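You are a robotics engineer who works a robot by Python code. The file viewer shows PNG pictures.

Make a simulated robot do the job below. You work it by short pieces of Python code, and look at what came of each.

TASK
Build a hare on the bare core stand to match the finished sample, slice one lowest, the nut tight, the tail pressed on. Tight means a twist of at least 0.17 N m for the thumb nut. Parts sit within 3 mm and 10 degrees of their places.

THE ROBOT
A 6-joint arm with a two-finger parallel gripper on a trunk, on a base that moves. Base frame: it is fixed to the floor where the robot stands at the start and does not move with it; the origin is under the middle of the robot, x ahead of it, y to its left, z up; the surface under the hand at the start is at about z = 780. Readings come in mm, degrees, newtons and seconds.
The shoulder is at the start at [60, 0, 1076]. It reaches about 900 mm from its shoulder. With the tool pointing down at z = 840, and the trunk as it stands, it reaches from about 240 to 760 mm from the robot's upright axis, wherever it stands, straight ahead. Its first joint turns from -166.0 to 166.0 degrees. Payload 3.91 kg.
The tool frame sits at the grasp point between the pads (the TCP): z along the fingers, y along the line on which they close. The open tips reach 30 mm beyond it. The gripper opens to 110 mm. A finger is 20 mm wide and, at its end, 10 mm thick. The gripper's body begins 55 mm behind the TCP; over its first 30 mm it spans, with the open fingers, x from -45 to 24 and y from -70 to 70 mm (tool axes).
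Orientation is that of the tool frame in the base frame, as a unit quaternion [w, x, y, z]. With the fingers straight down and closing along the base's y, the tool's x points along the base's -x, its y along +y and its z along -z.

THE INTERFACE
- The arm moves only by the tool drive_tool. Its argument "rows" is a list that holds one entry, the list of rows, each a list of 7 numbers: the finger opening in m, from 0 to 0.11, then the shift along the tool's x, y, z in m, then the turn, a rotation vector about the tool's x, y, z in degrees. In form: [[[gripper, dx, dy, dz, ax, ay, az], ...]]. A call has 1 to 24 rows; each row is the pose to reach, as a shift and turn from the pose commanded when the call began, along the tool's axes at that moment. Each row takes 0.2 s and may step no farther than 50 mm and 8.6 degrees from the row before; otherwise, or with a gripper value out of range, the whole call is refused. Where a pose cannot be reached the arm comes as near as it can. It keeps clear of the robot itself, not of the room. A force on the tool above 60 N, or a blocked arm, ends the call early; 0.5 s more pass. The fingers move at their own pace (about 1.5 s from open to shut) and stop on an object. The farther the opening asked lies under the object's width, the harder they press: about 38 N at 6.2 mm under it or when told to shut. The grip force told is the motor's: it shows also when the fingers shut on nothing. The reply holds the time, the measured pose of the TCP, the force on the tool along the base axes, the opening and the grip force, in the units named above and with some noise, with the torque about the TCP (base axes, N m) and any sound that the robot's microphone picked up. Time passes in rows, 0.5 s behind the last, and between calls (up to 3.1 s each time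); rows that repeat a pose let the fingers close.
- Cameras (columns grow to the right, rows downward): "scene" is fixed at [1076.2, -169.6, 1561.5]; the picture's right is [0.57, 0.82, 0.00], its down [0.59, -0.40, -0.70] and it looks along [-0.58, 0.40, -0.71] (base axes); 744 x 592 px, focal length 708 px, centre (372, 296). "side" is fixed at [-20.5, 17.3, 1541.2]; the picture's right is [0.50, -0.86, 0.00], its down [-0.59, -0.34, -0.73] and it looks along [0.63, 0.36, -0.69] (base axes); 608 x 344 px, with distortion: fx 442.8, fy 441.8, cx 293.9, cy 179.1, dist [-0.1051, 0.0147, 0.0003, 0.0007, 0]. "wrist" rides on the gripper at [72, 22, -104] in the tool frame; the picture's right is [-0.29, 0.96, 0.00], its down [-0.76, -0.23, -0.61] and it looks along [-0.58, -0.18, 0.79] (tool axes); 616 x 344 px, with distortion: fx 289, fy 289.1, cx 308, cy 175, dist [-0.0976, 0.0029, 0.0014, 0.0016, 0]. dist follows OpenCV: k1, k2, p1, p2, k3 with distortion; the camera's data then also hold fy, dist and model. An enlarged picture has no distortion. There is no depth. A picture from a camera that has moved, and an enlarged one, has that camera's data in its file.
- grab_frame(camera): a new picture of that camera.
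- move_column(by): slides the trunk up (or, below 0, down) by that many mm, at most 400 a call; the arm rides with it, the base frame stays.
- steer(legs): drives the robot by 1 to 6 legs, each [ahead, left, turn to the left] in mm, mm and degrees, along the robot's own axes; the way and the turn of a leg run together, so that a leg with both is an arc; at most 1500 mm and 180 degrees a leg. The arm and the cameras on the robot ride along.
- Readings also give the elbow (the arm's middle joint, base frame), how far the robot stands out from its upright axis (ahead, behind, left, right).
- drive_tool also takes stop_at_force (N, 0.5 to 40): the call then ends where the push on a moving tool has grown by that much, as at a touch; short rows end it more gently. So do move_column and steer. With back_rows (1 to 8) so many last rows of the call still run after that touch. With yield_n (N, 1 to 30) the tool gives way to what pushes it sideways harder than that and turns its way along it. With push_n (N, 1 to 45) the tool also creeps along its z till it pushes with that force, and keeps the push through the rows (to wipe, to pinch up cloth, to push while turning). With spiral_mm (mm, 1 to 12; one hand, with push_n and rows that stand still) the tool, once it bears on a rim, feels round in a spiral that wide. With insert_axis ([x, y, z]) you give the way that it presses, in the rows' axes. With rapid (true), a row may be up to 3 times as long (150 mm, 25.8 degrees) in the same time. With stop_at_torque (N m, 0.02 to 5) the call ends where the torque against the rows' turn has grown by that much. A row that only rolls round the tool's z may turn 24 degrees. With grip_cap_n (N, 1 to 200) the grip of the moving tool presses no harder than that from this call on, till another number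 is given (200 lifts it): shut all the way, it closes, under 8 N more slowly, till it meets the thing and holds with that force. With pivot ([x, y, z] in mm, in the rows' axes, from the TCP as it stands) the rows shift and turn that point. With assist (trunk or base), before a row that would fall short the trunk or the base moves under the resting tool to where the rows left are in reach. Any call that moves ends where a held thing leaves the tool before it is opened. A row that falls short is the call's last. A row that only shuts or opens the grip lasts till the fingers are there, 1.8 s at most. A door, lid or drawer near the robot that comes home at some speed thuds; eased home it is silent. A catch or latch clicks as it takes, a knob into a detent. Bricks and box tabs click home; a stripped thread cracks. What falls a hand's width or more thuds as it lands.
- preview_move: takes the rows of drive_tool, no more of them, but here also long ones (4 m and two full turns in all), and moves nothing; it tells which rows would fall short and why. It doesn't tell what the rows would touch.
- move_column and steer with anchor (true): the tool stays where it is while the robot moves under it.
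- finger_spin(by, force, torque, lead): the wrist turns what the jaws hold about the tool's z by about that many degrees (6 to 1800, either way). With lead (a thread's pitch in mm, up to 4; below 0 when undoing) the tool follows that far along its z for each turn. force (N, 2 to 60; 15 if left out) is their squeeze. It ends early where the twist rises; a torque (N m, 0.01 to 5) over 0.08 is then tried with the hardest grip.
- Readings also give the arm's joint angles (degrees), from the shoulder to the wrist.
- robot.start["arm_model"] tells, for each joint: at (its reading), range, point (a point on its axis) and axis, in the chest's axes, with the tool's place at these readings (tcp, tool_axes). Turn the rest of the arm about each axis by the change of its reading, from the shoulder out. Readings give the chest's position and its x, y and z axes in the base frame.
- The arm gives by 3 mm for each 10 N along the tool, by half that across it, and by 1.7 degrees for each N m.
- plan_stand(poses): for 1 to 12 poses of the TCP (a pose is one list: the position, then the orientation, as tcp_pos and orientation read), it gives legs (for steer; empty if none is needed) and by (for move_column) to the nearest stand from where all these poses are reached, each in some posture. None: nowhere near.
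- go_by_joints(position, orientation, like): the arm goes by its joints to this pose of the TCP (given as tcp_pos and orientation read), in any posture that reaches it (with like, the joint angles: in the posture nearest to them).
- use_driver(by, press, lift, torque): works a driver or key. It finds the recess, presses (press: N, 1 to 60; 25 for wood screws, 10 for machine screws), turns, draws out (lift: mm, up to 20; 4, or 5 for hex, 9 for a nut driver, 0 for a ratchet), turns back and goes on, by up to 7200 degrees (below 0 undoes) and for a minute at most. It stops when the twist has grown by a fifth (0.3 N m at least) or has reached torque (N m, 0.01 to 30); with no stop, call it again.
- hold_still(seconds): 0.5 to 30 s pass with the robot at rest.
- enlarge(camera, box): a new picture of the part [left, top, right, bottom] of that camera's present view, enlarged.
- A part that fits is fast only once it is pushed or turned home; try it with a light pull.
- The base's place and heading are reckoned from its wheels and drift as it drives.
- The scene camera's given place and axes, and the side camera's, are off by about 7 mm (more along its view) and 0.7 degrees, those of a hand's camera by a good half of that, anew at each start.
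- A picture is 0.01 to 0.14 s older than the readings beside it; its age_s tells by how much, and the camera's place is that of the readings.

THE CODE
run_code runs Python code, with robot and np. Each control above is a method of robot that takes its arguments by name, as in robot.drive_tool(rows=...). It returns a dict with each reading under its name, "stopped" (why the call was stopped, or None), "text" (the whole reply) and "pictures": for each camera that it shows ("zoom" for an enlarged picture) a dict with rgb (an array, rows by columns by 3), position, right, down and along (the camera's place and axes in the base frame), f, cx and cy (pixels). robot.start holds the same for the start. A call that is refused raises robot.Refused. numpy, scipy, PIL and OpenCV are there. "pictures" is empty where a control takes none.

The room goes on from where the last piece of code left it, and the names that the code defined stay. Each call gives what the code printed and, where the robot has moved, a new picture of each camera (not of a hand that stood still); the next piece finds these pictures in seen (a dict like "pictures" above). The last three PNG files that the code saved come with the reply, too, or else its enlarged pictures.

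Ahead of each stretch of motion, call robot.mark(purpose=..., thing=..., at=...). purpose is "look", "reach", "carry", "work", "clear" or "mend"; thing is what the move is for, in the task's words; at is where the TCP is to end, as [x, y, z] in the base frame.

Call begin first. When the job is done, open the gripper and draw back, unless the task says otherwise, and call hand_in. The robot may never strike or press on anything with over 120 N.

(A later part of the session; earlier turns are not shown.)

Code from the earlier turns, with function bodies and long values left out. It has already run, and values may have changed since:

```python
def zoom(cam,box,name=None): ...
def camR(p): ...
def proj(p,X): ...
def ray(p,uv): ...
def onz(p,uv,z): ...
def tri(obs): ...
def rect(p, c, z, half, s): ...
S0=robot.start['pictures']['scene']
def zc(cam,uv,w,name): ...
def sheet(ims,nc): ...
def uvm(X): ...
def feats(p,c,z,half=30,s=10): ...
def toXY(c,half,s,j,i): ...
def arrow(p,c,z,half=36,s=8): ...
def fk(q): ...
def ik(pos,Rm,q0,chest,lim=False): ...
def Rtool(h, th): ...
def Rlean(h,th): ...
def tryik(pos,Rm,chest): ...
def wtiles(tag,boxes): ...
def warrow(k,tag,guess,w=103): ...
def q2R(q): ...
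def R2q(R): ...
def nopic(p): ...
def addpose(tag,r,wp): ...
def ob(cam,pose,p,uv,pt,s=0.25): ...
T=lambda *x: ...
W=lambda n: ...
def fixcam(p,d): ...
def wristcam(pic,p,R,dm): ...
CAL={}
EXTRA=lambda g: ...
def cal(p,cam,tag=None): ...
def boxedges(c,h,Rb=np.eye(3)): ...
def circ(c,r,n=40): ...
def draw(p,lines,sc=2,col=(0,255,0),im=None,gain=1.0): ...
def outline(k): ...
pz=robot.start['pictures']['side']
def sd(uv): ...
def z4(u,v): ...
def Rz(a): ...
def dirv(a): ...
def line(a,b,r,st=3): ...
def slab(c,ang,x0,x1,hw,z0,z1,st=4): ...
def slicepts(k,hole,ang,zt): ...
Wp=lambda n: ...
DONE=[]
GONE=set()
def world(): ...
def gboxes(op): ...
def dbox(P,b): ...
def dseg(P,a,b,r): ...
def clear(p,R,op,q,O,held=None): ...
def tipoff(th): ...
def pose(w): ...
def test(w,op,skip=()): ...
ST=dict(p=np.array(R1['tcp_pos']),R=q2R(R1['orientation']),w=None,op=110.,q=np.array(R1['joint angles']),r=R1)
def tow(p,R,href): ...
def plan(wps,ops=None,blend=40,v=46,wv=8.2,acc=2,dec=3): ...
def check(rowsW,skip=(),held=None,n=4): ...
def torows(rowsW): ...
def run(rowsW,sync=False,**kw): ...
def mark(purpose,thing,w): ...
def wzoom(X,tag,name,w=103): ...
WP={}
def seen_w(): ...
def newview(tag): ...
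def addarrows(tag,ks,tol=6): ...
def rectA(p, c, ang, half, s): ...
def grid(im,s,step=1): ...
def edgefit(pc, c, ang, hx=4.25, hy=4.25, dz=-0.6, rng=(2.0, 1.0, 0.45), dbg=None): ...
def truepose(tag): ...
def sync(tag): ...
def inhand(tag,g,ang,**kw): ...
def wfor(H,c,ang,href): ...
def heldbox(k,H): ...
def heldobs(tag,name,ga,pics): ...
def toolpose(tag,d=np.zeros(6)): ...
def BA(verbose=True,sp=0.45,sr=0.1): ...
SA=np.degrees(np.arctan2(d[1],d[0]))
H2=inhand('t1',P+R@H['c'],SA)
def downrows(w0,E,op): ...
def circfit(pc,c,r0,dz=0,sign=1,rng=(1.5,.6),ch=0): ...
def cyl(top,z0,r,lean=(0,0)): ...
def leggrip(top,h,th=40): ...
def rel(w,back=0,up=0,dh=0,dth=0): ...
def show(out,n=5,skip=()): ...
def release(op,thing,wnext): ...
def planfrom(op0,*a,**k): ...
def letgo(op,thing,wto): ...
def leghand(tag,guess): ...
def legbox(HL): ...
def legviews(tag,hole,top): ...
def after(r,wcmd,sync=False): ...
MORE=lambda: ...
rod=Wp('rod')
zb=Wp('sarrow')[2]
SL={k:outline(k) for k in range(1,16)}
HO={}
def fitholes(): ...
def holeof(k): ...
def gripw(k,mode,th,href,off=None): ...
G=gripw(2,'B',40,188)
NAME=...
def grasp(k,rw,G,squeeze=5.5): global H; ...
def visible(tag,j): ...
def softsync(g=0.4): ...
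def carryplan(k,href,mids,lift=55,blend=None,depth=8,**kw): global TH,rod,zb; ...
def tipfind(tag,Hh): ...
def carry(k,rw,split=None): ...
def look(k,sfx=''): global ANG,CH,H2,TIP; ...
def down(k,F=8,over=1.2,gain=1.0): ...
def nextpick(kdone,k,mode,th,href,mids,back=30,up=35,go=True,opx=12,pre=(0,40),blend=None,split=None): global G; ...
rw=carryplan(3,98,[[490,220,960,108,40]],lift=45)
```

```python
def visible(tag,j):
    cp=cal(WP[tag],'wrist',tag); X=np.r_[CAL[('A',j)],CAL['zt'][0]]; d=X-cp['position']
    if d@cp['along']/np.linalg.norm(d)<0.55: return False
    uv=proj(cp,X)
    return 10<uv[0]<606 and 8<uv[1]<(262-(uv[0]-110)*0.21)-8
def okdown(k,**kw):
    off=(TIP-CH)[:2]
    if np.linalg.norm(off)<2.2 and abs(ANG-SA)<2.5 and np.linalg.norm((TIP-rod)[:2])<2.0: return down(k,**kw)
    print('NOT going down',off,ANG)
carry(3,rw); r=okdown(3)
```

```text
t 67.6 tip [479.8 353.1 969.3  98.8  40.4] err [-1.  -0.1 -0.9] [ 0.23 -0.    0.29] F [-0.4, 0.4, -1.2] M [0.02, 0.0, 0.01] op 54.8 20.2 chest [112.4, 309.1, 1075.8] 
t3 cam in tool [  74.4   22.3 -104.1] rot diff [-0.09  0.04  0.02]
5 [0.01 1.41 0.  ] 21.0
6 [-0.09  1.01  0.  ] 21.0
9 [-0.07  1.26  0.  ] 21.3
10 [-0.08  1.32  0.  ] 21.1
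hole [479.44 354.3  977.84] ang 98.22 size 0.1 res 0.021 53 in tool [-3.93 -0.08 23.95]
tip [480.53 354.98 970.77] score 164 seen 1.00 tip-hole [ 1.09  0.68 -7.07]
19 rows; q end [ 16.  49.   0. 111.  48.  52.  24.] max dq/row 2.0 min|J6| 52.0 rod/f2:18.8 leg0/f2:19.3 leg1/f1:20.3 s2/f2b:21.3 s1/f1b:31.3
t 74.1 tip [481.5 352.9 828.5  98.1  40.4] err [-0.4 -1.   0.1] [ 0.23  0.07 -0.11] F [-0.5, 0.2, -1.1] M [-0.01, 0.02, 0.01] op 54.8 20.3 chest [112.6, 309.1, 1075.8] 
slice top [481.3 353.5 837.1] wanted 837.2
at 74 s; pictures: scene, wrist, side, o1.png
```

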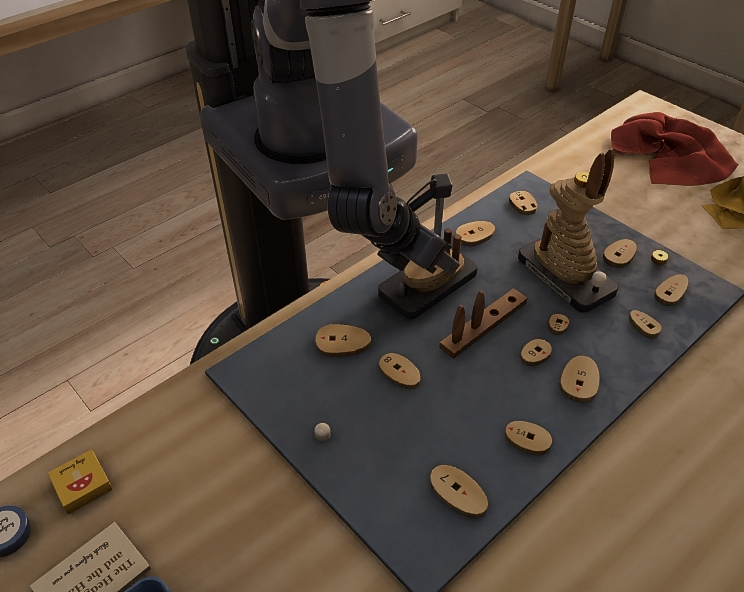

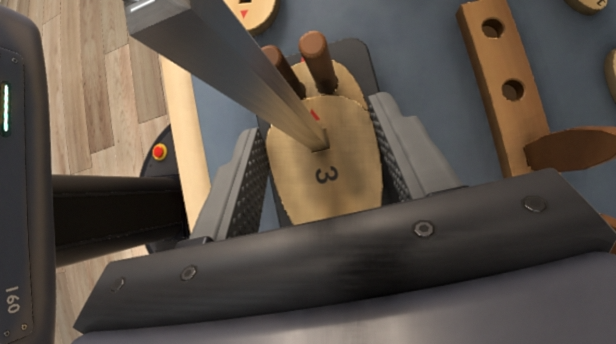

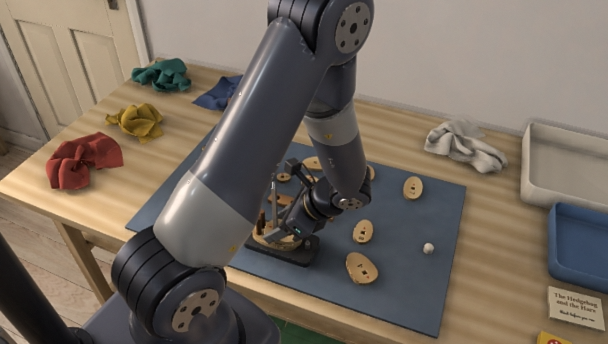

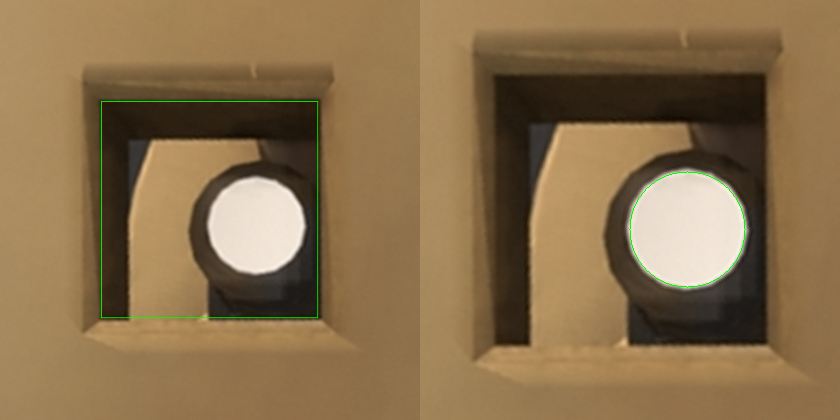

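```python
def gripw(k,mode,th,href,off=None):
    c,a=HO[k]; s=SL[k]
    if off is None: off=0.5*(s['xw']-s['xh'])
    h=a+(0 if mode=='B' else 180); h=href+(h-href+180)%360-180
    return np.r_[c[:2]+off*dirv(a)[:2],CAL['zt'][0]-10+1.8,h,th]
if 3 not in DONE: DONE.append(3)
for k,mode,ths in ((4,'B',(30,35)),(5,'F',(30,35)),(6,'B',(25,30)),(7,'B',(25,30)),(8,'B',(20,30)),(9,'F',(0,15,25)),(9,'B',(0,15,25))):
    for th in ths:
        print('--',k,mode,th); test(gripw(k,mode,th,180),SL[k]['w']+12,skip=(f's{k}','mat')+tuple(f's{j}' for j in range(4,k)))
        test([*rod[:2],zb+10*(k-1)+1.8,98 if mode=='B' else 278,th],SL[k]['w']+10,skip=(('f1','rod'),('f2','rod'),('f1b','rod'),('f2b','rod'),'s3','s2','s1','s6'))
```

```text
-- 4 B 30
[500. 158. 791. 235.  30.] [  9.  54.   0. 100. -38.  47. -32.] s8/motor:49.4 pin/rail:50.9 stand/rail:60.6 s3/body:61.8 s2/rail:68.5
[481. 354. 839.  98.  30.] [ 11.  42.   0. 114.  43.  43.  34.] rod/rail:7.4 leg1/f1:22.4 leg0/f2:22.7 stand/f2:31.8 mat/f1:49.8
-- 4 B 35
[500. 158. 791. 235.  35.] [  7.  56.   0.  98. -40.  52. -29.] s8/motor:42.7 pin/rail:44.1 stand/rail:54.2 s3/body:54.6 earB/wrist:55.8
[481. 354. 839.  98.  35.] [ 14.  44.   0. 113.  46.  48.  29.] rod/rail:15.2 leg1/f1:23.0 leg0/f2:23.2 stand/f2:31.8 mat/f1:49.8
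-- 5 F 30
[754. 390. 791. 124.  30.] [ 1. 80.  0. 36. 24. 83. 48.] s9/f2:13.6 s14/motor:52.3 s10/f2:64.4 rack/f2:102.0 earA/f2b:107.5
[481. 354. 849. 278.  30.] [-28.  40.   0. 114. -42.  45. -35.] rod/rail:7.4 leg1/f2b:23.7 leg0/f1b:23.9 stand/f1:41.8 mat/f1:59.8
-- 5 F 35
[754. 390. 791. 124.  35.] [ 2. 83.  0. 31. 28. 89. 48.] s9/f2:14.3 s14/motor:44.7 s10/f2:65.4 rack/f2:102.4 earA/f2b:108.5
[481. 354. 849. 278.  35.] [-30.  43.   0. 113. -44.  49. -31.] rod/rail:15.2 leg1/f2b:21.8 leg0/f1b:22.1 stand/f1:41.8 mat/f1:59.8
-- 6 B 25
[433. 470. 791. 262.  25.] [-43.  51.   0. 105. -22.  45. -21.] sample/body:33.2 stand/f2:33.4 s1/f2:45.0 leg1/f2:55.7 leg0/f2:56.0
[481. 354. 859.  98.  25.] [  8.  37.   0. 115.  38.  42.  43.] rod/rail:-0.5 leg1/f1:19.4 leg0/f2:19.6 stand/f2:51.8 mat/f1:69.8
-- 6 B 30
[433. 470. 791. 262.  30.] [-44.  53.   0. 102. -23.  51. -19.] sample/body:33.1 stand/f2:33.9 s1/f2:45.4 leg1/f2:56.0 leg0/f2:56.3
[481. 354. 859.  98.  30.] [ 11.  38.   0. 114.  41.  46.  37.] rod/rail:7.4 leg1/f1:20.3 leg0/f2:20.5 stand/f2:51.8 mat/f1:69.8
-- 7 B 25
[782. 155. 791.  11.  25.] [ 18.  65.   0.  66.  26.  28. 130.] s14/f2:59.8 s8/motor:106.7 tail/motor:112.3 earB/body:138.4 rack/rail:142.5
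[481. 354. 869.  98.  25.] [  8.  35.   0. 115.  36.  43.  44.] rod/rail:1.2 leg1/f1:22.6 leg0/f2:22.8 stand/f2:61.8 earA/f1b:74.7
-- 7 B 30
[782. 155. 791.  11.  30.] [ 19.  65.   0.  70.  39.  23. 116.] s14/f2:59.8 s8/motor:100.2 tail/motor:105.0 earB/body:132.1 rack/rail:137.1
[481. 354. 869.  98.  30.] [ 11.  37.   0. 114.  40.  47.  39.] rod/rail:7.9 leg1/f1:23.9 leg0/f2:24.2 stand/f2:61.8 earA/f1b:73.9
-- 8 B 20
[594. 203. 791.  11.  20.] [ 19.  50.   0. 105.  55.  12.  98.] rack/f2:36.7 earB/rail:40.2 stand/f2b:56.7 pin/rail:66.1 s3/rail:71.5
[481. 354. 879.  98.  20.] [  4.  31.   0. 116.  30.  41.  53.] rod/rail:-2.0 leg1/f1:26.5 leg0/f2:26.7 stand/f2:71.8 earA/f1:80.6
-- 8 B 30
[594. 203. 791.  11.  30.] [ 22.  51.   0. 111. 117.  17.  33.] rack/f2:36.7 earB/f2b:45.9 stand/f2b:52.8 pin/rail:54.6 s3/rail:63.1
[481. 354. 879.  98.  30.] [ 11.  35.   0. 114.  39.  49.  40.] rod/rail:10.5 leg1/f1:29.6 leg0/f2:29.8 stand/f2:71.8 earA/f1b:79.3
-- 9 F 0
[680. 384. 791.  95.   0.] [-8. 60.  0. 76. -0. 45. 93.] earA/rail:26.6 s10/f2:36.4 rack/f2b:37.7 earB/rail:54.3 sample/cam:79.3
[481. 354. 889. 278.   0.] [ -8.  27.   0. 117.  -0.  36. -90.] rod/rail:2.6 leg1/f2:32.7 leg0/f1:32.8 stand/f1:81.8 pin/f1:82.8
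-- 9 F 15
[680. 384. 791.  95.  15.] [-3. 60.  0. 76. 21. 47. 73.] earA/rail:22.2 s10/f2:27.4 rack/f2b:37.1 earB/rail:42.5 sample/f2:81.5
[481. 354. 889. 278.  15.] [-18.  29.   0. 116. -23.  40. -62.] rod/rail:5.3 leg1/f2:39.8 leg0/f1:39.9 pin/f1:80.5 stand/f1:81.8
-- 9 F 25
[680. 384. 791.  95.  25.] [ 2. 62.  0. 75. 33. 51. 61.] earA/rail:20.1 s10/f2:28.5 earB/body:28.5 rack/f2b:36.2 sample/f2:82.3
[481. 354. 889. 278.  25.] [-24.  31.   0. 115. -34.  46. -47.] rod/rail:10.1 leg1/f2:39.8 leg0/f1:39.9 stand/f1:81.8 pin/f1:83.7
-- 9 B 0
[680. 384. 791. 275.   0.] [ -8.  60.   0.  76.  -0.  45. -87.] earA/rail:26.6 s10/f1:36.4 rack/f1b:37.7 earB/rail:54.3 sample/motor:87.5
[481. 354. 889.  98.   0.] [ -8.  27.   0. 117.  -0.  36.  90.] rod/rail:2.6 leg1/f1:32.7 leg0/f2:32.8 stand/f1:81.8 pin/f2:82.8
-- 9 B 15
[680. 384. 791. 275.  15.] [-14.  61.   0.  74. -20.  49. -67.] earA/rail:35.9 rack/f1b:37.9 sample/fore:40.0 s10/f1b:41.5 earB/f1:66.9
[481. 354. 889.  98.  15.] [  1.  28.   0. 116.  23.  40.  62.] rod/rail:5.3 leg1/f1:31.7 leg0/f2:31.9 stand/f2:81.8 earA/f1:86.6
-- 9 B 25
[680. 384. 791. 275.  25.] [-18.  63.   0.  72. -30.  55. -57.] sample/fore:6.8 s10/f1b:36.7 rack/f1b:37.3 earA/f1:45.0 earB/f1:67.8
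[481. 354. 889.  98.  25.] [  8.  31.   0. 115.  34.  46.  47.] rod/rail:10.1 leg1/f1:35.0 leg0/f2:35.2 stand/f2:81.8 earA/f1:86.6
at 74 s; pictures: none, as the robot has not moved
```

```python
nextpick(3,4,'B',35,230,[[490,205,880,170,35]],back=35,up=35,go=False)
```

```text
clear: 3 rows; q end [ 21.  44.   0. 108.  41.  58.  29.] max dq/row 3.0 min|J6| 53.0 s3/f2b:18.0 rod/f2:26.6 s2/f2b:27.4 leg0/f2:28.6 leg1/f1:29.6
reach: 20 rows; q end [  7.  56.   0.  98. -40.  52. -29.] max dq/row 6.0 min|J6| 52.0 s4/f2:6.0 mat/f1b:23.6 s3/f2:28.8 rod/f1:34.6 s2/f2:38.2 pin/f1:42.4 s8/motor:42.7
at 74 s; pictures: none, as the robot has not moved
```

```python
r=nextpick(3,4,'B',35,230,[[490,205,880,170,35]],back=35,up=35)
rw=carryplan(4,98,[[490,240,965,160,35]],lift=45)
```

```text
clear: 3 rows; q end [ 21.  44.   0. 108.  41.  58.  29.] max dq/row 3.0 min|J6| 53.0 s3/f2b:18.0 rod/f2:26.6 s2/f2b:27.4 leg0/f2:28.6 leg1/f1:29.6
reach: 20 rows; q end [  7.  56.   0.  98. -40.  52. -29.] max dq/row 6.0 min|J6| 52.0 s4/f2:6.0 mat/f1b:23.6 s3/f2:28.8 rod/f1:34.6 s2/f2:38.2 pin/f1:42.4 s8/motor:42.7
t 75.4 tip [483.9 318.6 863.   98.1  40.4] err [-3.  -0.6 -0.5] [ 0.23  0.07 -0.11] F [0.2, 0.7, 0.6] M [-0.01, 0.02, 0.0] op 66.7 0.0 chest [112.5, 308.9, 1075.8] 
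t 80.8 tip [501.7 157.9 791.7 235.4  35.2] err [ 1.2 -0.3  0.7] [-0.27 -0.03  0.45] F [0.3, 0.4, 1.4] M [0.03, 0.07, 0.0] op 52.9 23.2 chest [112.7, 309.2, 1075.9] 
g4 cam in tool [  71.    23.  -105.5] rot diff [-0.13  0.2   0.23]
hole [500.28 156.07 799.18] ang -124.75 size 0.07 res 0.008 60 in tool [-3.56  0.01 25.15]
23 rows; q end [ 14.  23.   0. 111.  36.  66.  47.] max dq/row 6.0 min|J6| 53.0 s8/held:16.6 rod/f1:21.7 mat/f1b:32.8 pin/rail:49.2 stand/held:54.9 s3/body:59.8 earB/wrist:61.1
held-rod on the way 20.9 last rows [(25.0, 26.6), (10.6, 32.0), (1.0, 32.5), (0.0, 18.0), (0.0, 9.0), (0.0, 3.0), (0.0, 0.0)]
at 81 s; pictures: scene, wrist, side, 227_zoom.png
```

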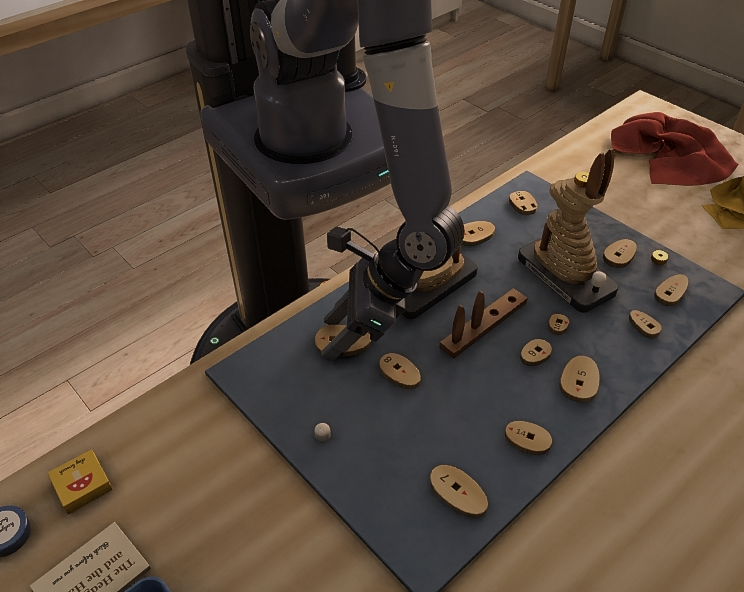

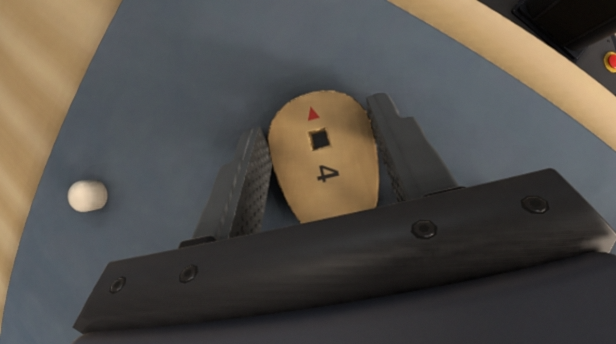

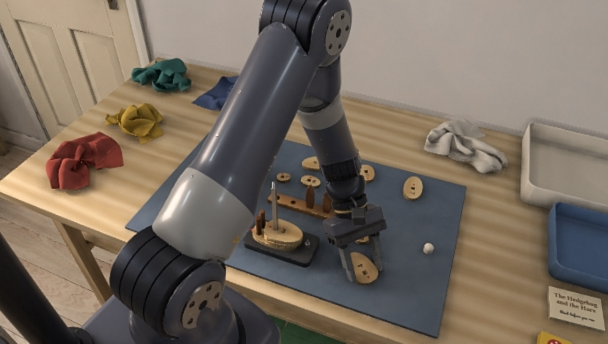

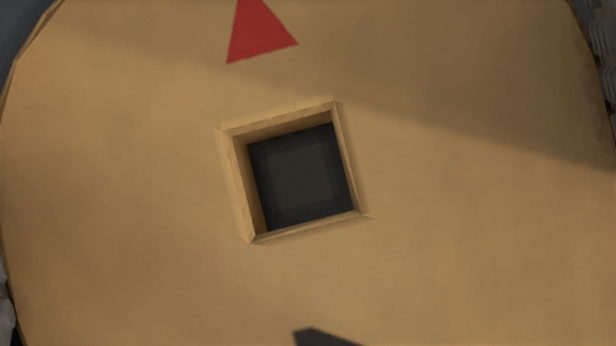

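```python
carry(4,rw); r=okdown(4,over=1.8)
```

```text
t 85.7 tip [480.3 352.3 970.9  98.3  35. ] err [-0.7  1.  -0.2] [-0.31  0.07  0.26] F [0.0, 0.6, -0.5] M [0.01, 0.02, -0.03] op 52.9 22.8 chest [112.3, 309.1, 1075.8] 
t4 cam in tool [  72.8   23.1 -105.5] rot diff [-0.11  0.04  0.14]
5 [-0.57  0.17  0.  ] 21.0
6 [-0.5   0.04  0.  ] 21.1
9 [-0.57  0.11  0.  ] 21.2
10 [-0.63  0.15  0.  ] 21.2
hole [479.88 354.86 978.58] ang 97.81 size 0.08 res 0.032 46 in tool [-3.61 -0.01 25.12]
tip [480.07 354.25 970.77] score 190 seen 1.00 tip-hole [ 0.18 -0.61 -7.81]
18 rows; q end [ 14.  45.   0. 112.  46.  48.  29.] max dq/row 2.0 min|J6| 48.0 rod/f2:18.3 leg1/f1:20.1 leg0/f2:20.3 s3/f1b:22.4 s2/f1b:32.4
t 91.9 tip [481.4 351.3 840.   98.3  35.1] err [0.2 0.5 2.2] [-0.23 -0.01  0.09] F [-0.5, 3.0, 5.1] M [0.13, 0.0, 0.03] op 52.9 22.6 chest [112.3, 309.3, 1076.0] 
slice top [481.1 353.7 847.7] wanted 847.2
at 92 s; pictures: scene, wrist, side, o1.png
```

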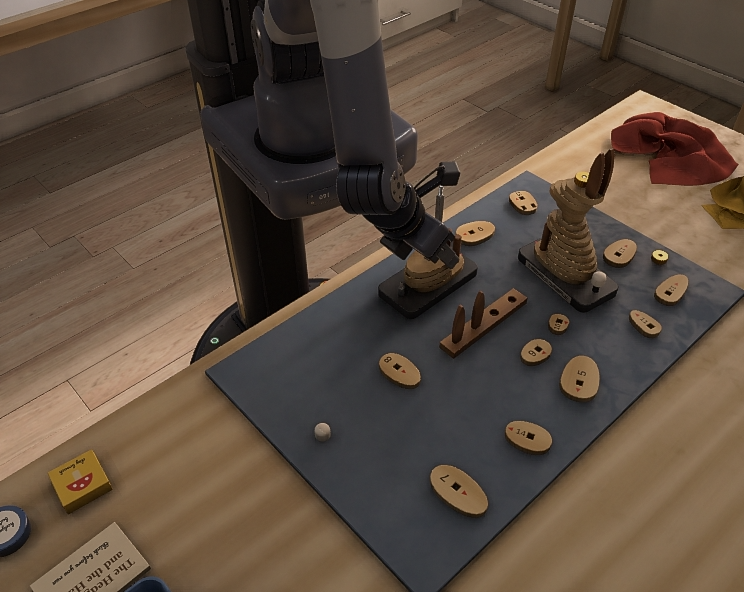

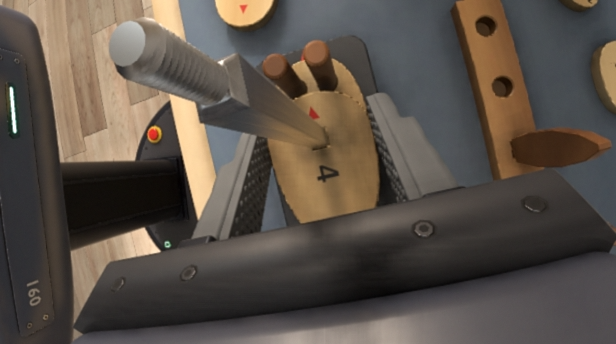

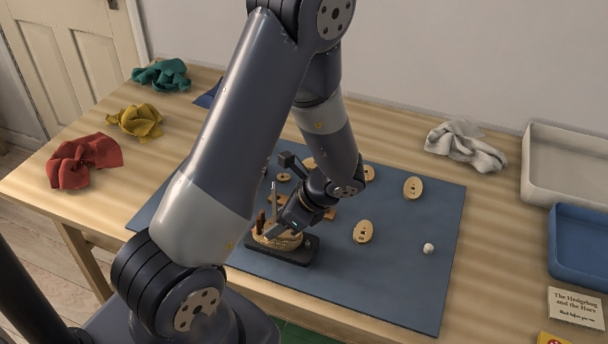

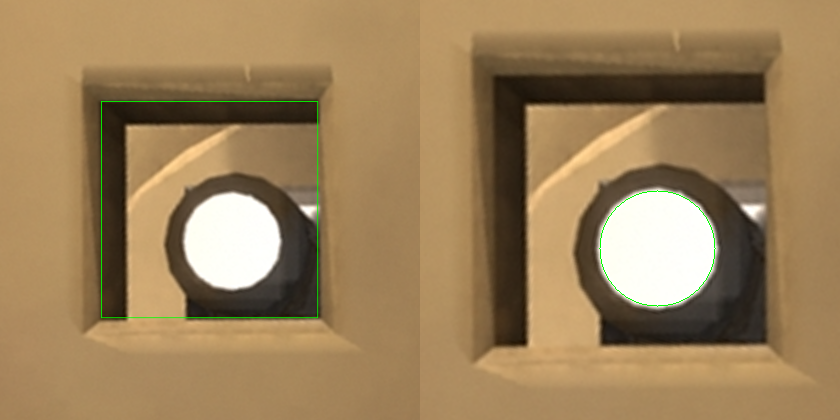

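```python
nextpick(4,5,'F',35,120,[[610,310,925,110,35]],back=38,up=40,go=False)
```

```text
clear: 3 rows; q end [ 20.  39.   0. 110.  38.  56.  33.] max dq/row 4.0 min|J6| 49.0 s4/f2b:20.2 rod/rail:24.8 s3/f2b:29.4 leg1/f1:29.6 leg0/f2:29.8
reach: 10 rows; q end [ 2. 83.  0. 31. 28. 89. 48.] max dq/row 13.0 min|J6| 58.0 s5/f2:6.0 s9/f2:14.3 mat/f1b:23.6 rod/f2:25.6 earB/f2:28.5 earA/f2:30.2 s4/f2:35.7
at 92 s; pictures: none, as the robot has not moved
```

```python
r=nextpick(4,5,'F',35,120,[[610,310,925,110,35]],back=38,up=40)
rw=carryplan(5,278,[[650,350,950,150,35],[540,330,1000,215,35]],lift=45,wv=8.4)
```

```text
clear: 3 rows; q end [ 20.  39.   0. 110.  38.  56.  33.] max dq/row 4.0 min|J6| 49.0 s4/f2b:20.2 rod/rail:24.8 s3/f2b:29.4 leg1/f1:29.6 leg0/f2:29.8
reach: 10 rows; q end [ 2. 83.  0. 31. 28. 89. 48.] max dq/row 13.0 min|J6| 58.0 s5/f2:6.0 s9/f2:14.3 mat/f1b:23.6 rod/f2:25.6 earB/f2:28.5 earA/f2:30.2 s4/f2:35.7
t 94.1 tip [487.6 312.9 878.2  98.2  35.3] err [ 0.9 -0.3  0.3] [-0.05  0.03  0.01] F [0.5, 0.7, -0.1] M [-0.01, -0.04, 0.0] op 63.8 0.0 chest [112.5, 309.0, 1075.8] 
t 97.5 tip [754.  389.8 790.6 123.6  35.1] err [ 0.2 -0.  -0.4] [ 0.2  -0.12 -0.13] F [1.1, 0.0, 2.2] M [-0.02, -0.04, 0.04] op 48.8 23.0 chest [113.7, 310.5, 1076.8] 
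g5 cam in tool [  74.1   22.1 -105.1] rot diff [-0.13  0.08  0.01]
9 [ 0.32 -0.39  0.  ] 21.3
hole [754.65 389.06 799.18] ang -56.07 size 0.08 res 0.007 58 in tool [-6.1   0.07 22.19]
25 rows; q end [-30.  23.   0. 111. -36.  66. -47.] max dq/row 7.0 min|J6| 66.0 rod/f1:19.5 s9/held:21.7 mat/f1b:32.4 s10/held:36.8 s14/motor:52.8 earA/held:57.2 earB/f2:76.3
held-rod on the way 30.8 last rows [(14.3, 34.6), (6.1, 35.4), (0.6, 32.7), (0.0, 18.0), (0.0, 9.0), (0.0, 3.0), (0.0, 0.0)]
at 98 s; pictures: scene, wrist, side, 241_zoom.png, 242_zoom.png
```

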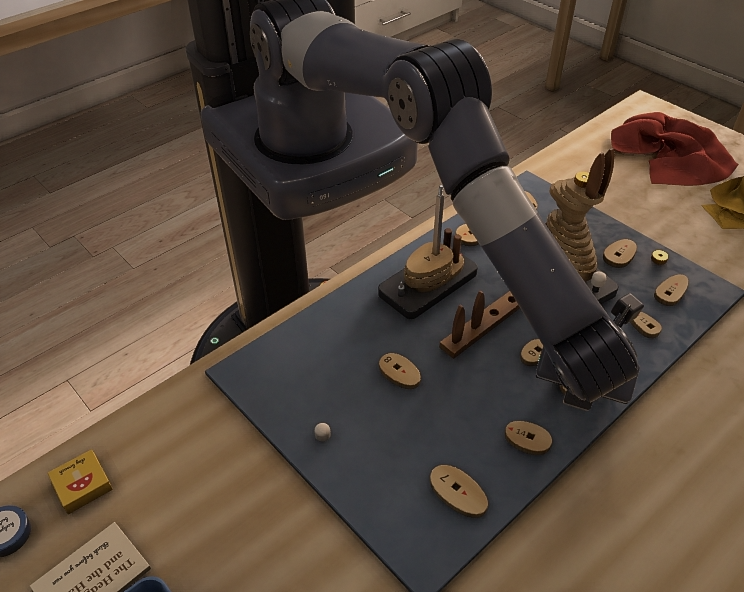

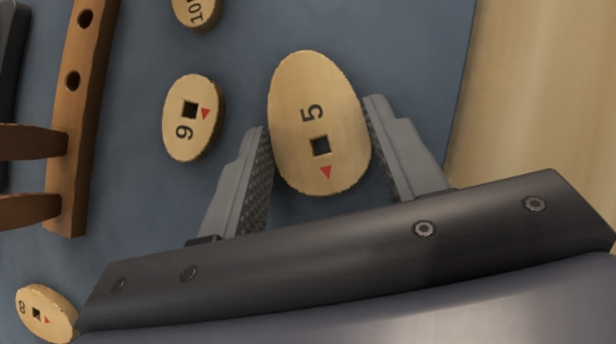

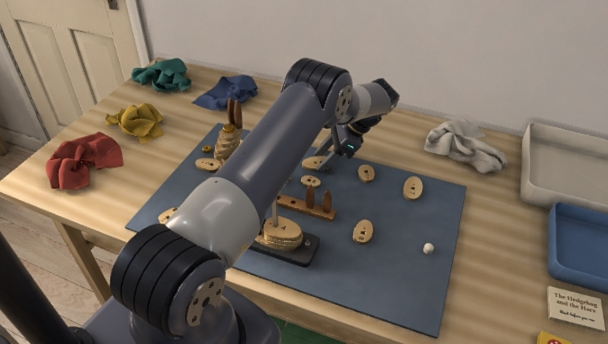

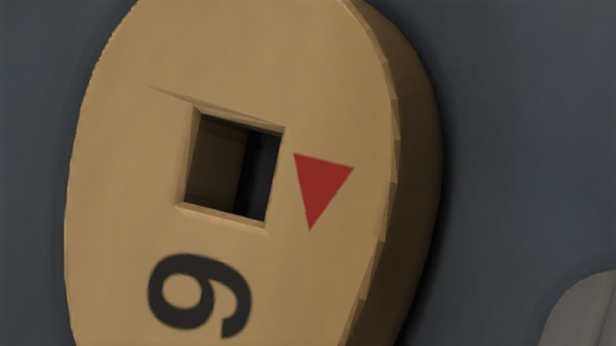

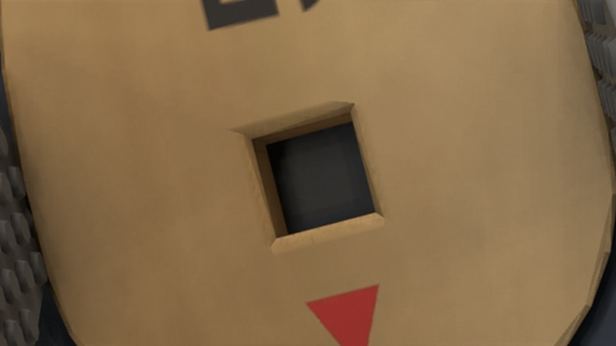

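```python
def trim(rw):
    return np.r_[rw[:-4],[np.r_[rel(TH,0,u),ST['op']] for u in (16,5,0)]]
rw=trim(rw); print(len(rw)); carry(5,rw); r=okdown(5,over=1.6)
```

```text
24
t 102.8 tip [480.5 354.1 970.3 277.5  35.1] err [-0.5  1.4  0.2] [ 0.09 -0.08 -0.11] F [-0.7, 0.7, 0.5] M [-0.01, 0.01, 0.02] op 48.8 23.3 chest [113.4, 309.8, 1076.1] 
t5 cam in tool [  72.7   21.6 -105.3] rot diff [-0.17  0.11  0.11]
7 [0.41 0.81 0.  ] 20.4
8 [0.63 0.63 0.  ] 20.8
9 [0.43 0.7  0.  ] 20.9
14 [0.49 0.8  0.  ] 20.8
hole [480.26 355.69 978.96] ang 97.39 size 0.13 res 0.051 53 in tool [-6.27  0.1  22.07]
tip [481.24 354.59 970.77] score 203 seen 1.00 tip-hole [ 0.98 -1.1  -8.19]
17 rows; q end [-30.  43.   0. 113. -45.  49. -30.] max dq/row 2.0 min|J6| 49.0 rod/rail:12.9 leg0/f1b:17.3 leg1/f2b:17.8 s4/f1b:21.3 s3/f1b:31.3
t 108.5 tip [481.5 351.5 848.6 278.4  35.2] err [-0.4  0.   1.8] [-0.11  0.17  0.17] F [-2.5, 2.2, 6.1] M [0.04, 0.1, -0.05] op 48.8 23.2 chest [113.3, 310.0, 1076.3] 
slice top [481.2 353.  857.2] wanted 857.2
at 109 s; pictures: scene, wrist, side, o1.png
```

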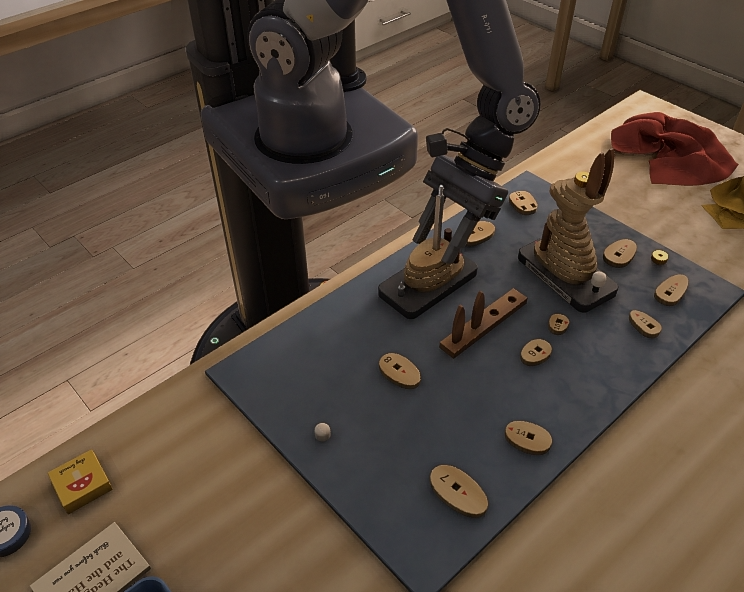

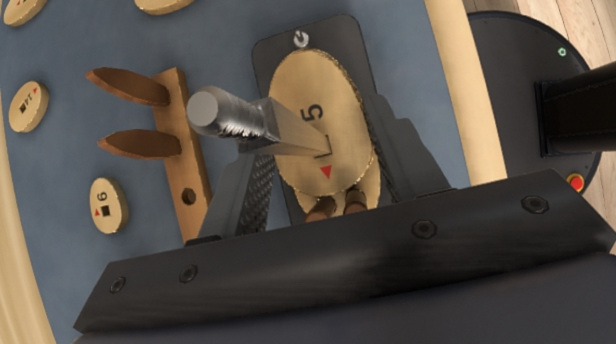

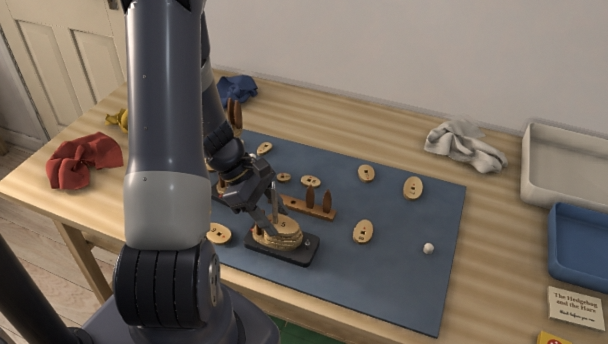

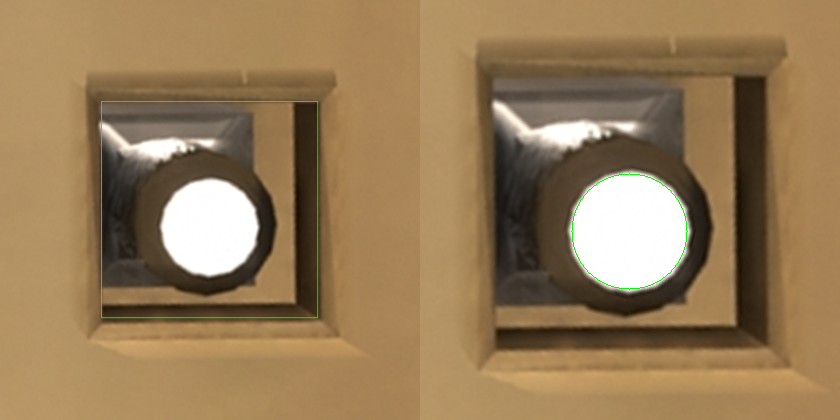

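```python
nextpick(5,6,'B',35,270,[[448,445,885,268,35]],back=38,up=40,go=False,blend=[40,22],pre=(0,35))
```

```text
clear: 3 rows; q end [-36.  37.   0. 110. -37.  57. -35.] max dq/row 4.0 min|J6| 50.0 rod/rail:19.0 leg0/f1:20.4 s5/f1b:20.4 leg1/f2:21.3 s4/f1b:29.3
reach: 6 rows; q end [-46.  56.   0.  99. -24.  57. -17.] max dq/row 6.0 min|J6| 57.0 s6/f2:6.0 mat/f1b:23.6 sample/body:23.7 leg1/f2:25.6 leg0/f1:30.6 rod/f2:33.9 stand/f2:34.2
at 109 s; pictures: none, as the robot has not moved
```

```python
r=nextpick(5,6,'B',35,270,[[448,445,885,268,35]],back=38,up=40,blend=[40,22],pre=(0,35))
rw=carryplan(6,98,[[425,430,990,245,35],[445,375,1008,185,35]],lift=50,wv=8.4)
```

```text
clear: 3 rows; q end [-36.  37.   0. 110. -37.  57. -35.] max dq/row 4.0 min|J6| 50.0 rod/rail:19.0 leg0/f1:20.4 s5/f1b:20.4 leg1/f2:21.3 s4/f1b:29.3
reach: 6 rows; q end [-46.  56.   0.  99. -24.  57. -17.] max dq/row 6.0 min|J6| 57.0 s6/f2:6.0 mat/f1b:23.6 sample/body:23.7 leg1/f2:25.6 leg0/f1:30.6 rod/f2:33.9 stand/f2:34.2
t 111.3 tip [476.7 388.8 886.3 278.2  35.1] err [ 0.2 -0.4 -0.5] [-0.02  0.05  0.04] F [0.8, 0.1, 0.1] M [-0.01, -0.01, 0.0] op 59.6 0.1 chest [113.6, 309.9, 1076.1] 
t 113.9 tip [432.8 469.2 791.2 262.3  35.3] err [ 0.1 -0.5  0.1] [-0.31 -0.03  0.03] F [1.2, -1.0, 2.7] M [0.03, -0.03, 0.01] op 44.4 22.9 chest [113.6, 310.2, 1076.2] 
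g6 cam in tool [  71.5   22.1 -105.2] rot diff [-0.06  0.21  0.12]
10 [ 0.63 -0.06  0.  ] 21.3
hole [432.79 469.51 799.18] ang -97.46 size 0.1 res 0.032 43 in tool [-5.38 -0.02 23.3 ]
27 rows; q end [ 14.  23.   0. 111.  36.  66.  47.] max dq/row 7.0 min|J6| 58.0 rod/f2:17.6 sample/body:26.4 stand/held:28.1 mat/f1b:32.6 s1/held:39.1 leg0/held:41.8 leg1/held:49.4
held-rod on the way 33.3 last rows [(6.8, 36.2), (2.9, 36.1), (0.3, 32.8), (0.0, 18.0), (0.0, 9.0), (0.0, 3.0), (0.0, 0.0)]
at 114 s; pictures: scene, wrist, side, 256_zoom.png, 257_zoom.png
```

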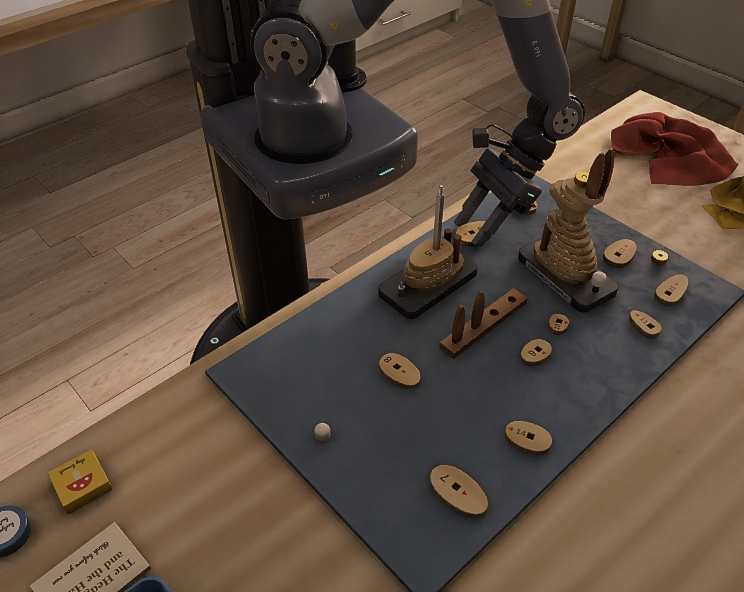

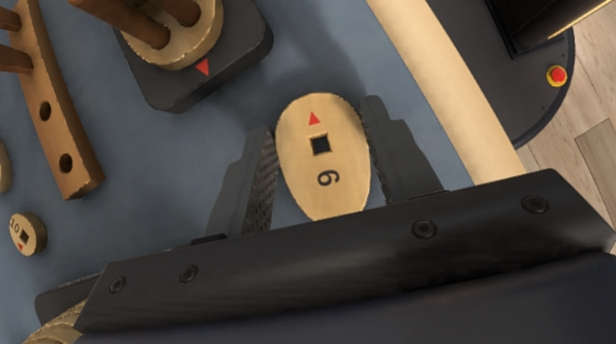

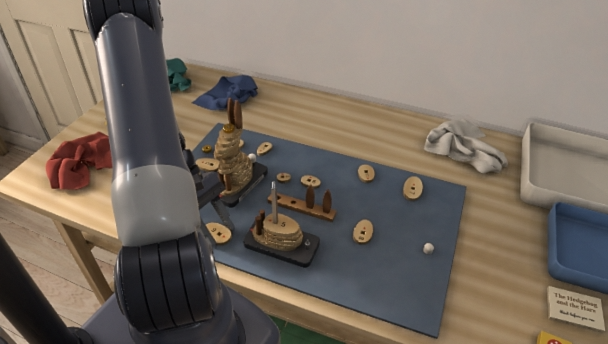

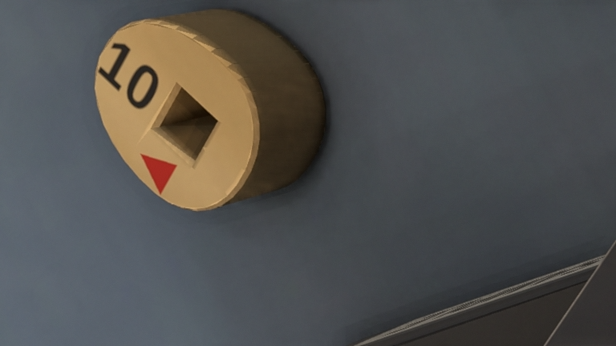

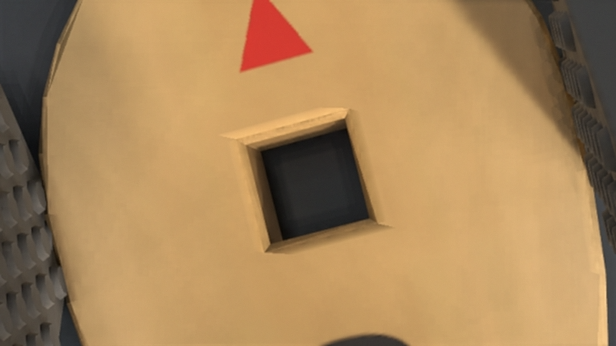

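```python
carry(6,rw); r=okdown(6,over=1.4,gain=0.75)
```

```text
t 115.0 tip [429.8 458.  890.7 257.1  35.1] err [-0.5  1.   2.1] [-0.05 -0.15  0.36] F [-1.0, -0.2, 0.1] M [-0.01, 0.04, -0.01] op 44.4 22.9 chest [113.5, 310.1, 1076.1] 
t 120.3 tip [480.9 354.  970.7  97.8  35.3] err [ 0.1 -0.1  0.1] [-0.07 -0.11  0.16] F [-0.5, 0.0, -0.4] M [0.02, -0.04, 0.0] op 44.4 22.3 chest [113.5, 309.3, 1076.1] 
t6 cam in tool [  73.    21.2 -104.4] rot diff [-0.04  0.15 -0.06]
9 [0.59 0.2  0.  ] 21.2
10 [0.59 0.25 0.  ] 21.2
hole [480.53 354.12 978.77] ang 97.71 size 0.09 res 0.023 49 in tool [-5.39 -0.06 23.29]
tip [480.9  354.66 970.77] score 173 seen 1.00 tip-hole [ 0.37  0.54 -8.  ]
16 rows; q end [ 14.  41.   0. 113.  44.  50.  32.] max dq/row 2.0 min|J6| 50.0 rod/f2:14.1 leg0/f2:16.1 leg1/f1:16.4 s5/f2b:22.1 s4/f2b:32.1
t 125.7 tip [480.4 353.9 858.3  97.8  35.5] err [-0.6 -0.7  0.7] [ 0.09 -0.1  -0.09] F [-1.0, 2.8, 2.7] M [0.03, 0.03, 0.0] op 44.4 22.8 chest [113.6, 309.3, 1076.2] 
slice top [480.4 353.7 866.5] wanted 867.2
at 126 s; pictures: scene, wrist, side, o1.png
```

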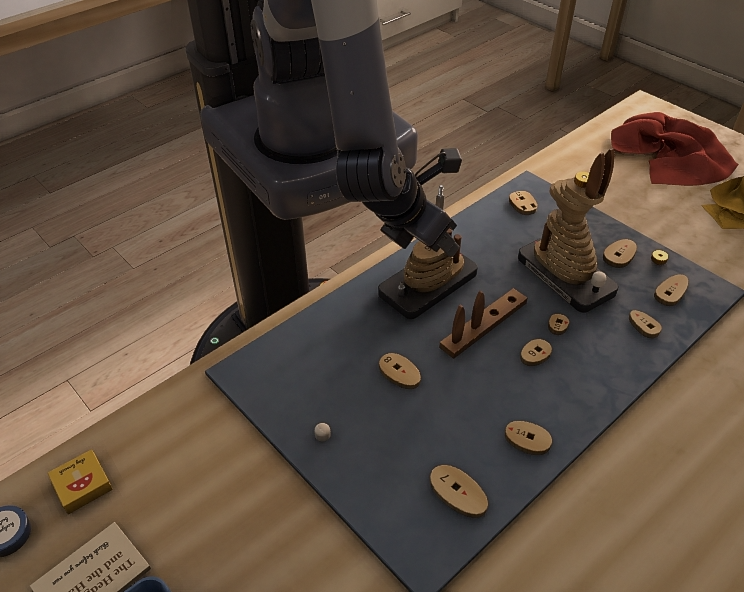

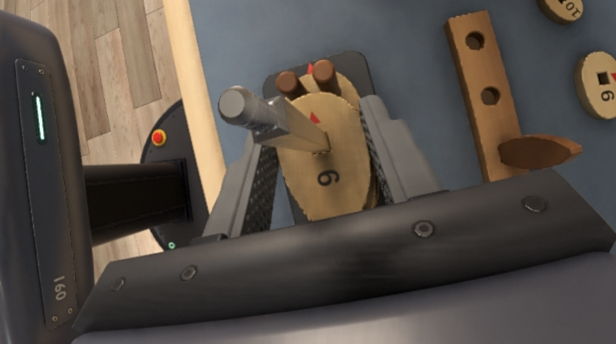

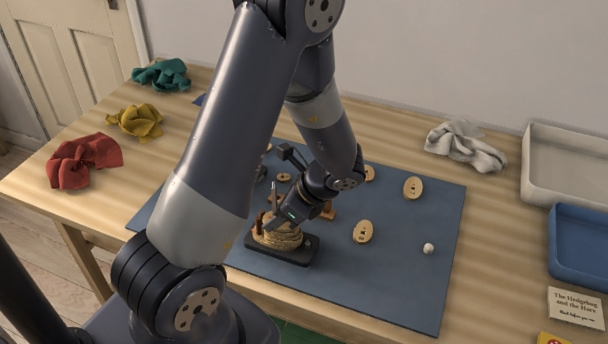

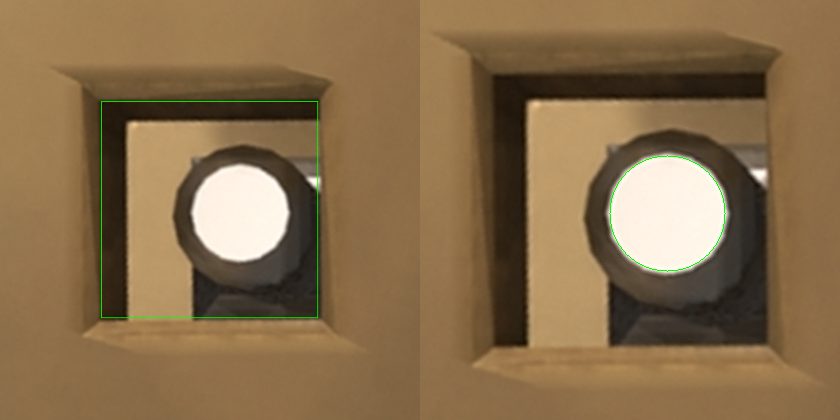

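```python
nextpick(6,7,'B',35,10,[[640,230,915,55,35]],back=38,up=40,go=False)
```

```text
clear: 3 rows; q end [ 20.  36.   0. 110.  37.  58.  36.] max dq/row 4.0 min|J6| 51.0 s6/f2b:19.9 rod/rail:21.4 leg0/f2:27.2 leg1/f1:27.4 s5/f2b:28.9
reach: 14 rows; q end [20. 65.  0. 74. 59. 20. 96.] max dq/row 9.0 min|J6| 20.0 s7/f1:6.0 mat/f1b:23.6 rod/f2:26.5 s6/f2:32.7 s5/f2:41.7 earB/f1:41.9 s4/f2:51.5
at 126 s; pictures: none, as the robot has not moved
```

```python
r=nextpick(6,7,'B',35,10,[[640,230,915,55,35]],back=38,up=40)
rw=carryplan(7,98,[[620,245,965,60,35]],lift=45,wv=8.4)
a=zc('side',proj(cal(pz,'side'),[478,370,850]),101,'g7_sd'); b=zc('scene',proj(cal(S0,'scene'),[478,370,850]),124,'g7_sc')
```

```text
clear: 3 rows; q end [ 20.  36.   0. 110.  37.  58.  36.] max dq/row 4.0 min|J6| 51.0 s6/f2b:19.9 rod/rail:21.4 leg0/f2:27.2 leg1/f1:27.4 s5/f2b:28.9
reach: 14 rows; q end [20. 65.  0. 74. 59. 20. 96.] max dq/row 9.0 min|J6| 20.0 s7/f1:6.0 mat/f1b:23.6 rod/f2:26.5 s6/f2:32.7 s5/f2:41.7 earB/f1:41.9 s4/f2:51.5
t 128.1 tip [486.  316.9 897.8  97.8  35.6] err [-0.2  0.   0.1] [ 0.16 -0.02 -0.07] F [-0.3, 0.5, 0.1] M [-0.02, 0.0, 0.01] op 55.7 0.1 chest [112.8, 309.8, 1076.9] 
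t 132.6 tip [781.8 156.1 791.1  11.3  35.3] err [-0.4  0.8  0. ] [ 0.07 -0.33  0.26] F [-0.1, 0.7, 0.2] M [-0.01, 0.01, 0.01] op 42.9 25.2 chest [113.3, 309.5, 1076.9] 
g7 cam in tool [  73.6   20.7 -103.5] rot diff [-0.04 -0.09  0.08]
14 [-0.13  0.11  0.  ] 21.7
hole [780.86 156.44 799.18] ang 11.21 size 0.09 res 0.01 60 in tool [-5.9  -0.04 22.54]
17 rows; q end [ 14.  23.   0. 111.  36.  66.  47.] max dq/row 9.0 min|J6| 21.0 rod/f2:16.6 mat/f1b:32.2 s14/f2:68.5 earB/held:80.7 earA/held:92.8 s8/held:96.2 leg1/held:100.6
held-rod on the way 26.4 last rows [(62.9, 21.4), (26.1, 29.9), (1.7, 32.0), (0.0, 18.0), (0.0, 9.0), (0.0, 3.0), (0.0, 0.0)]
at 133 s; pictures: scene, wrist, side, 271_zoom.png, 272_zoom.png, 273_zoom.png
```

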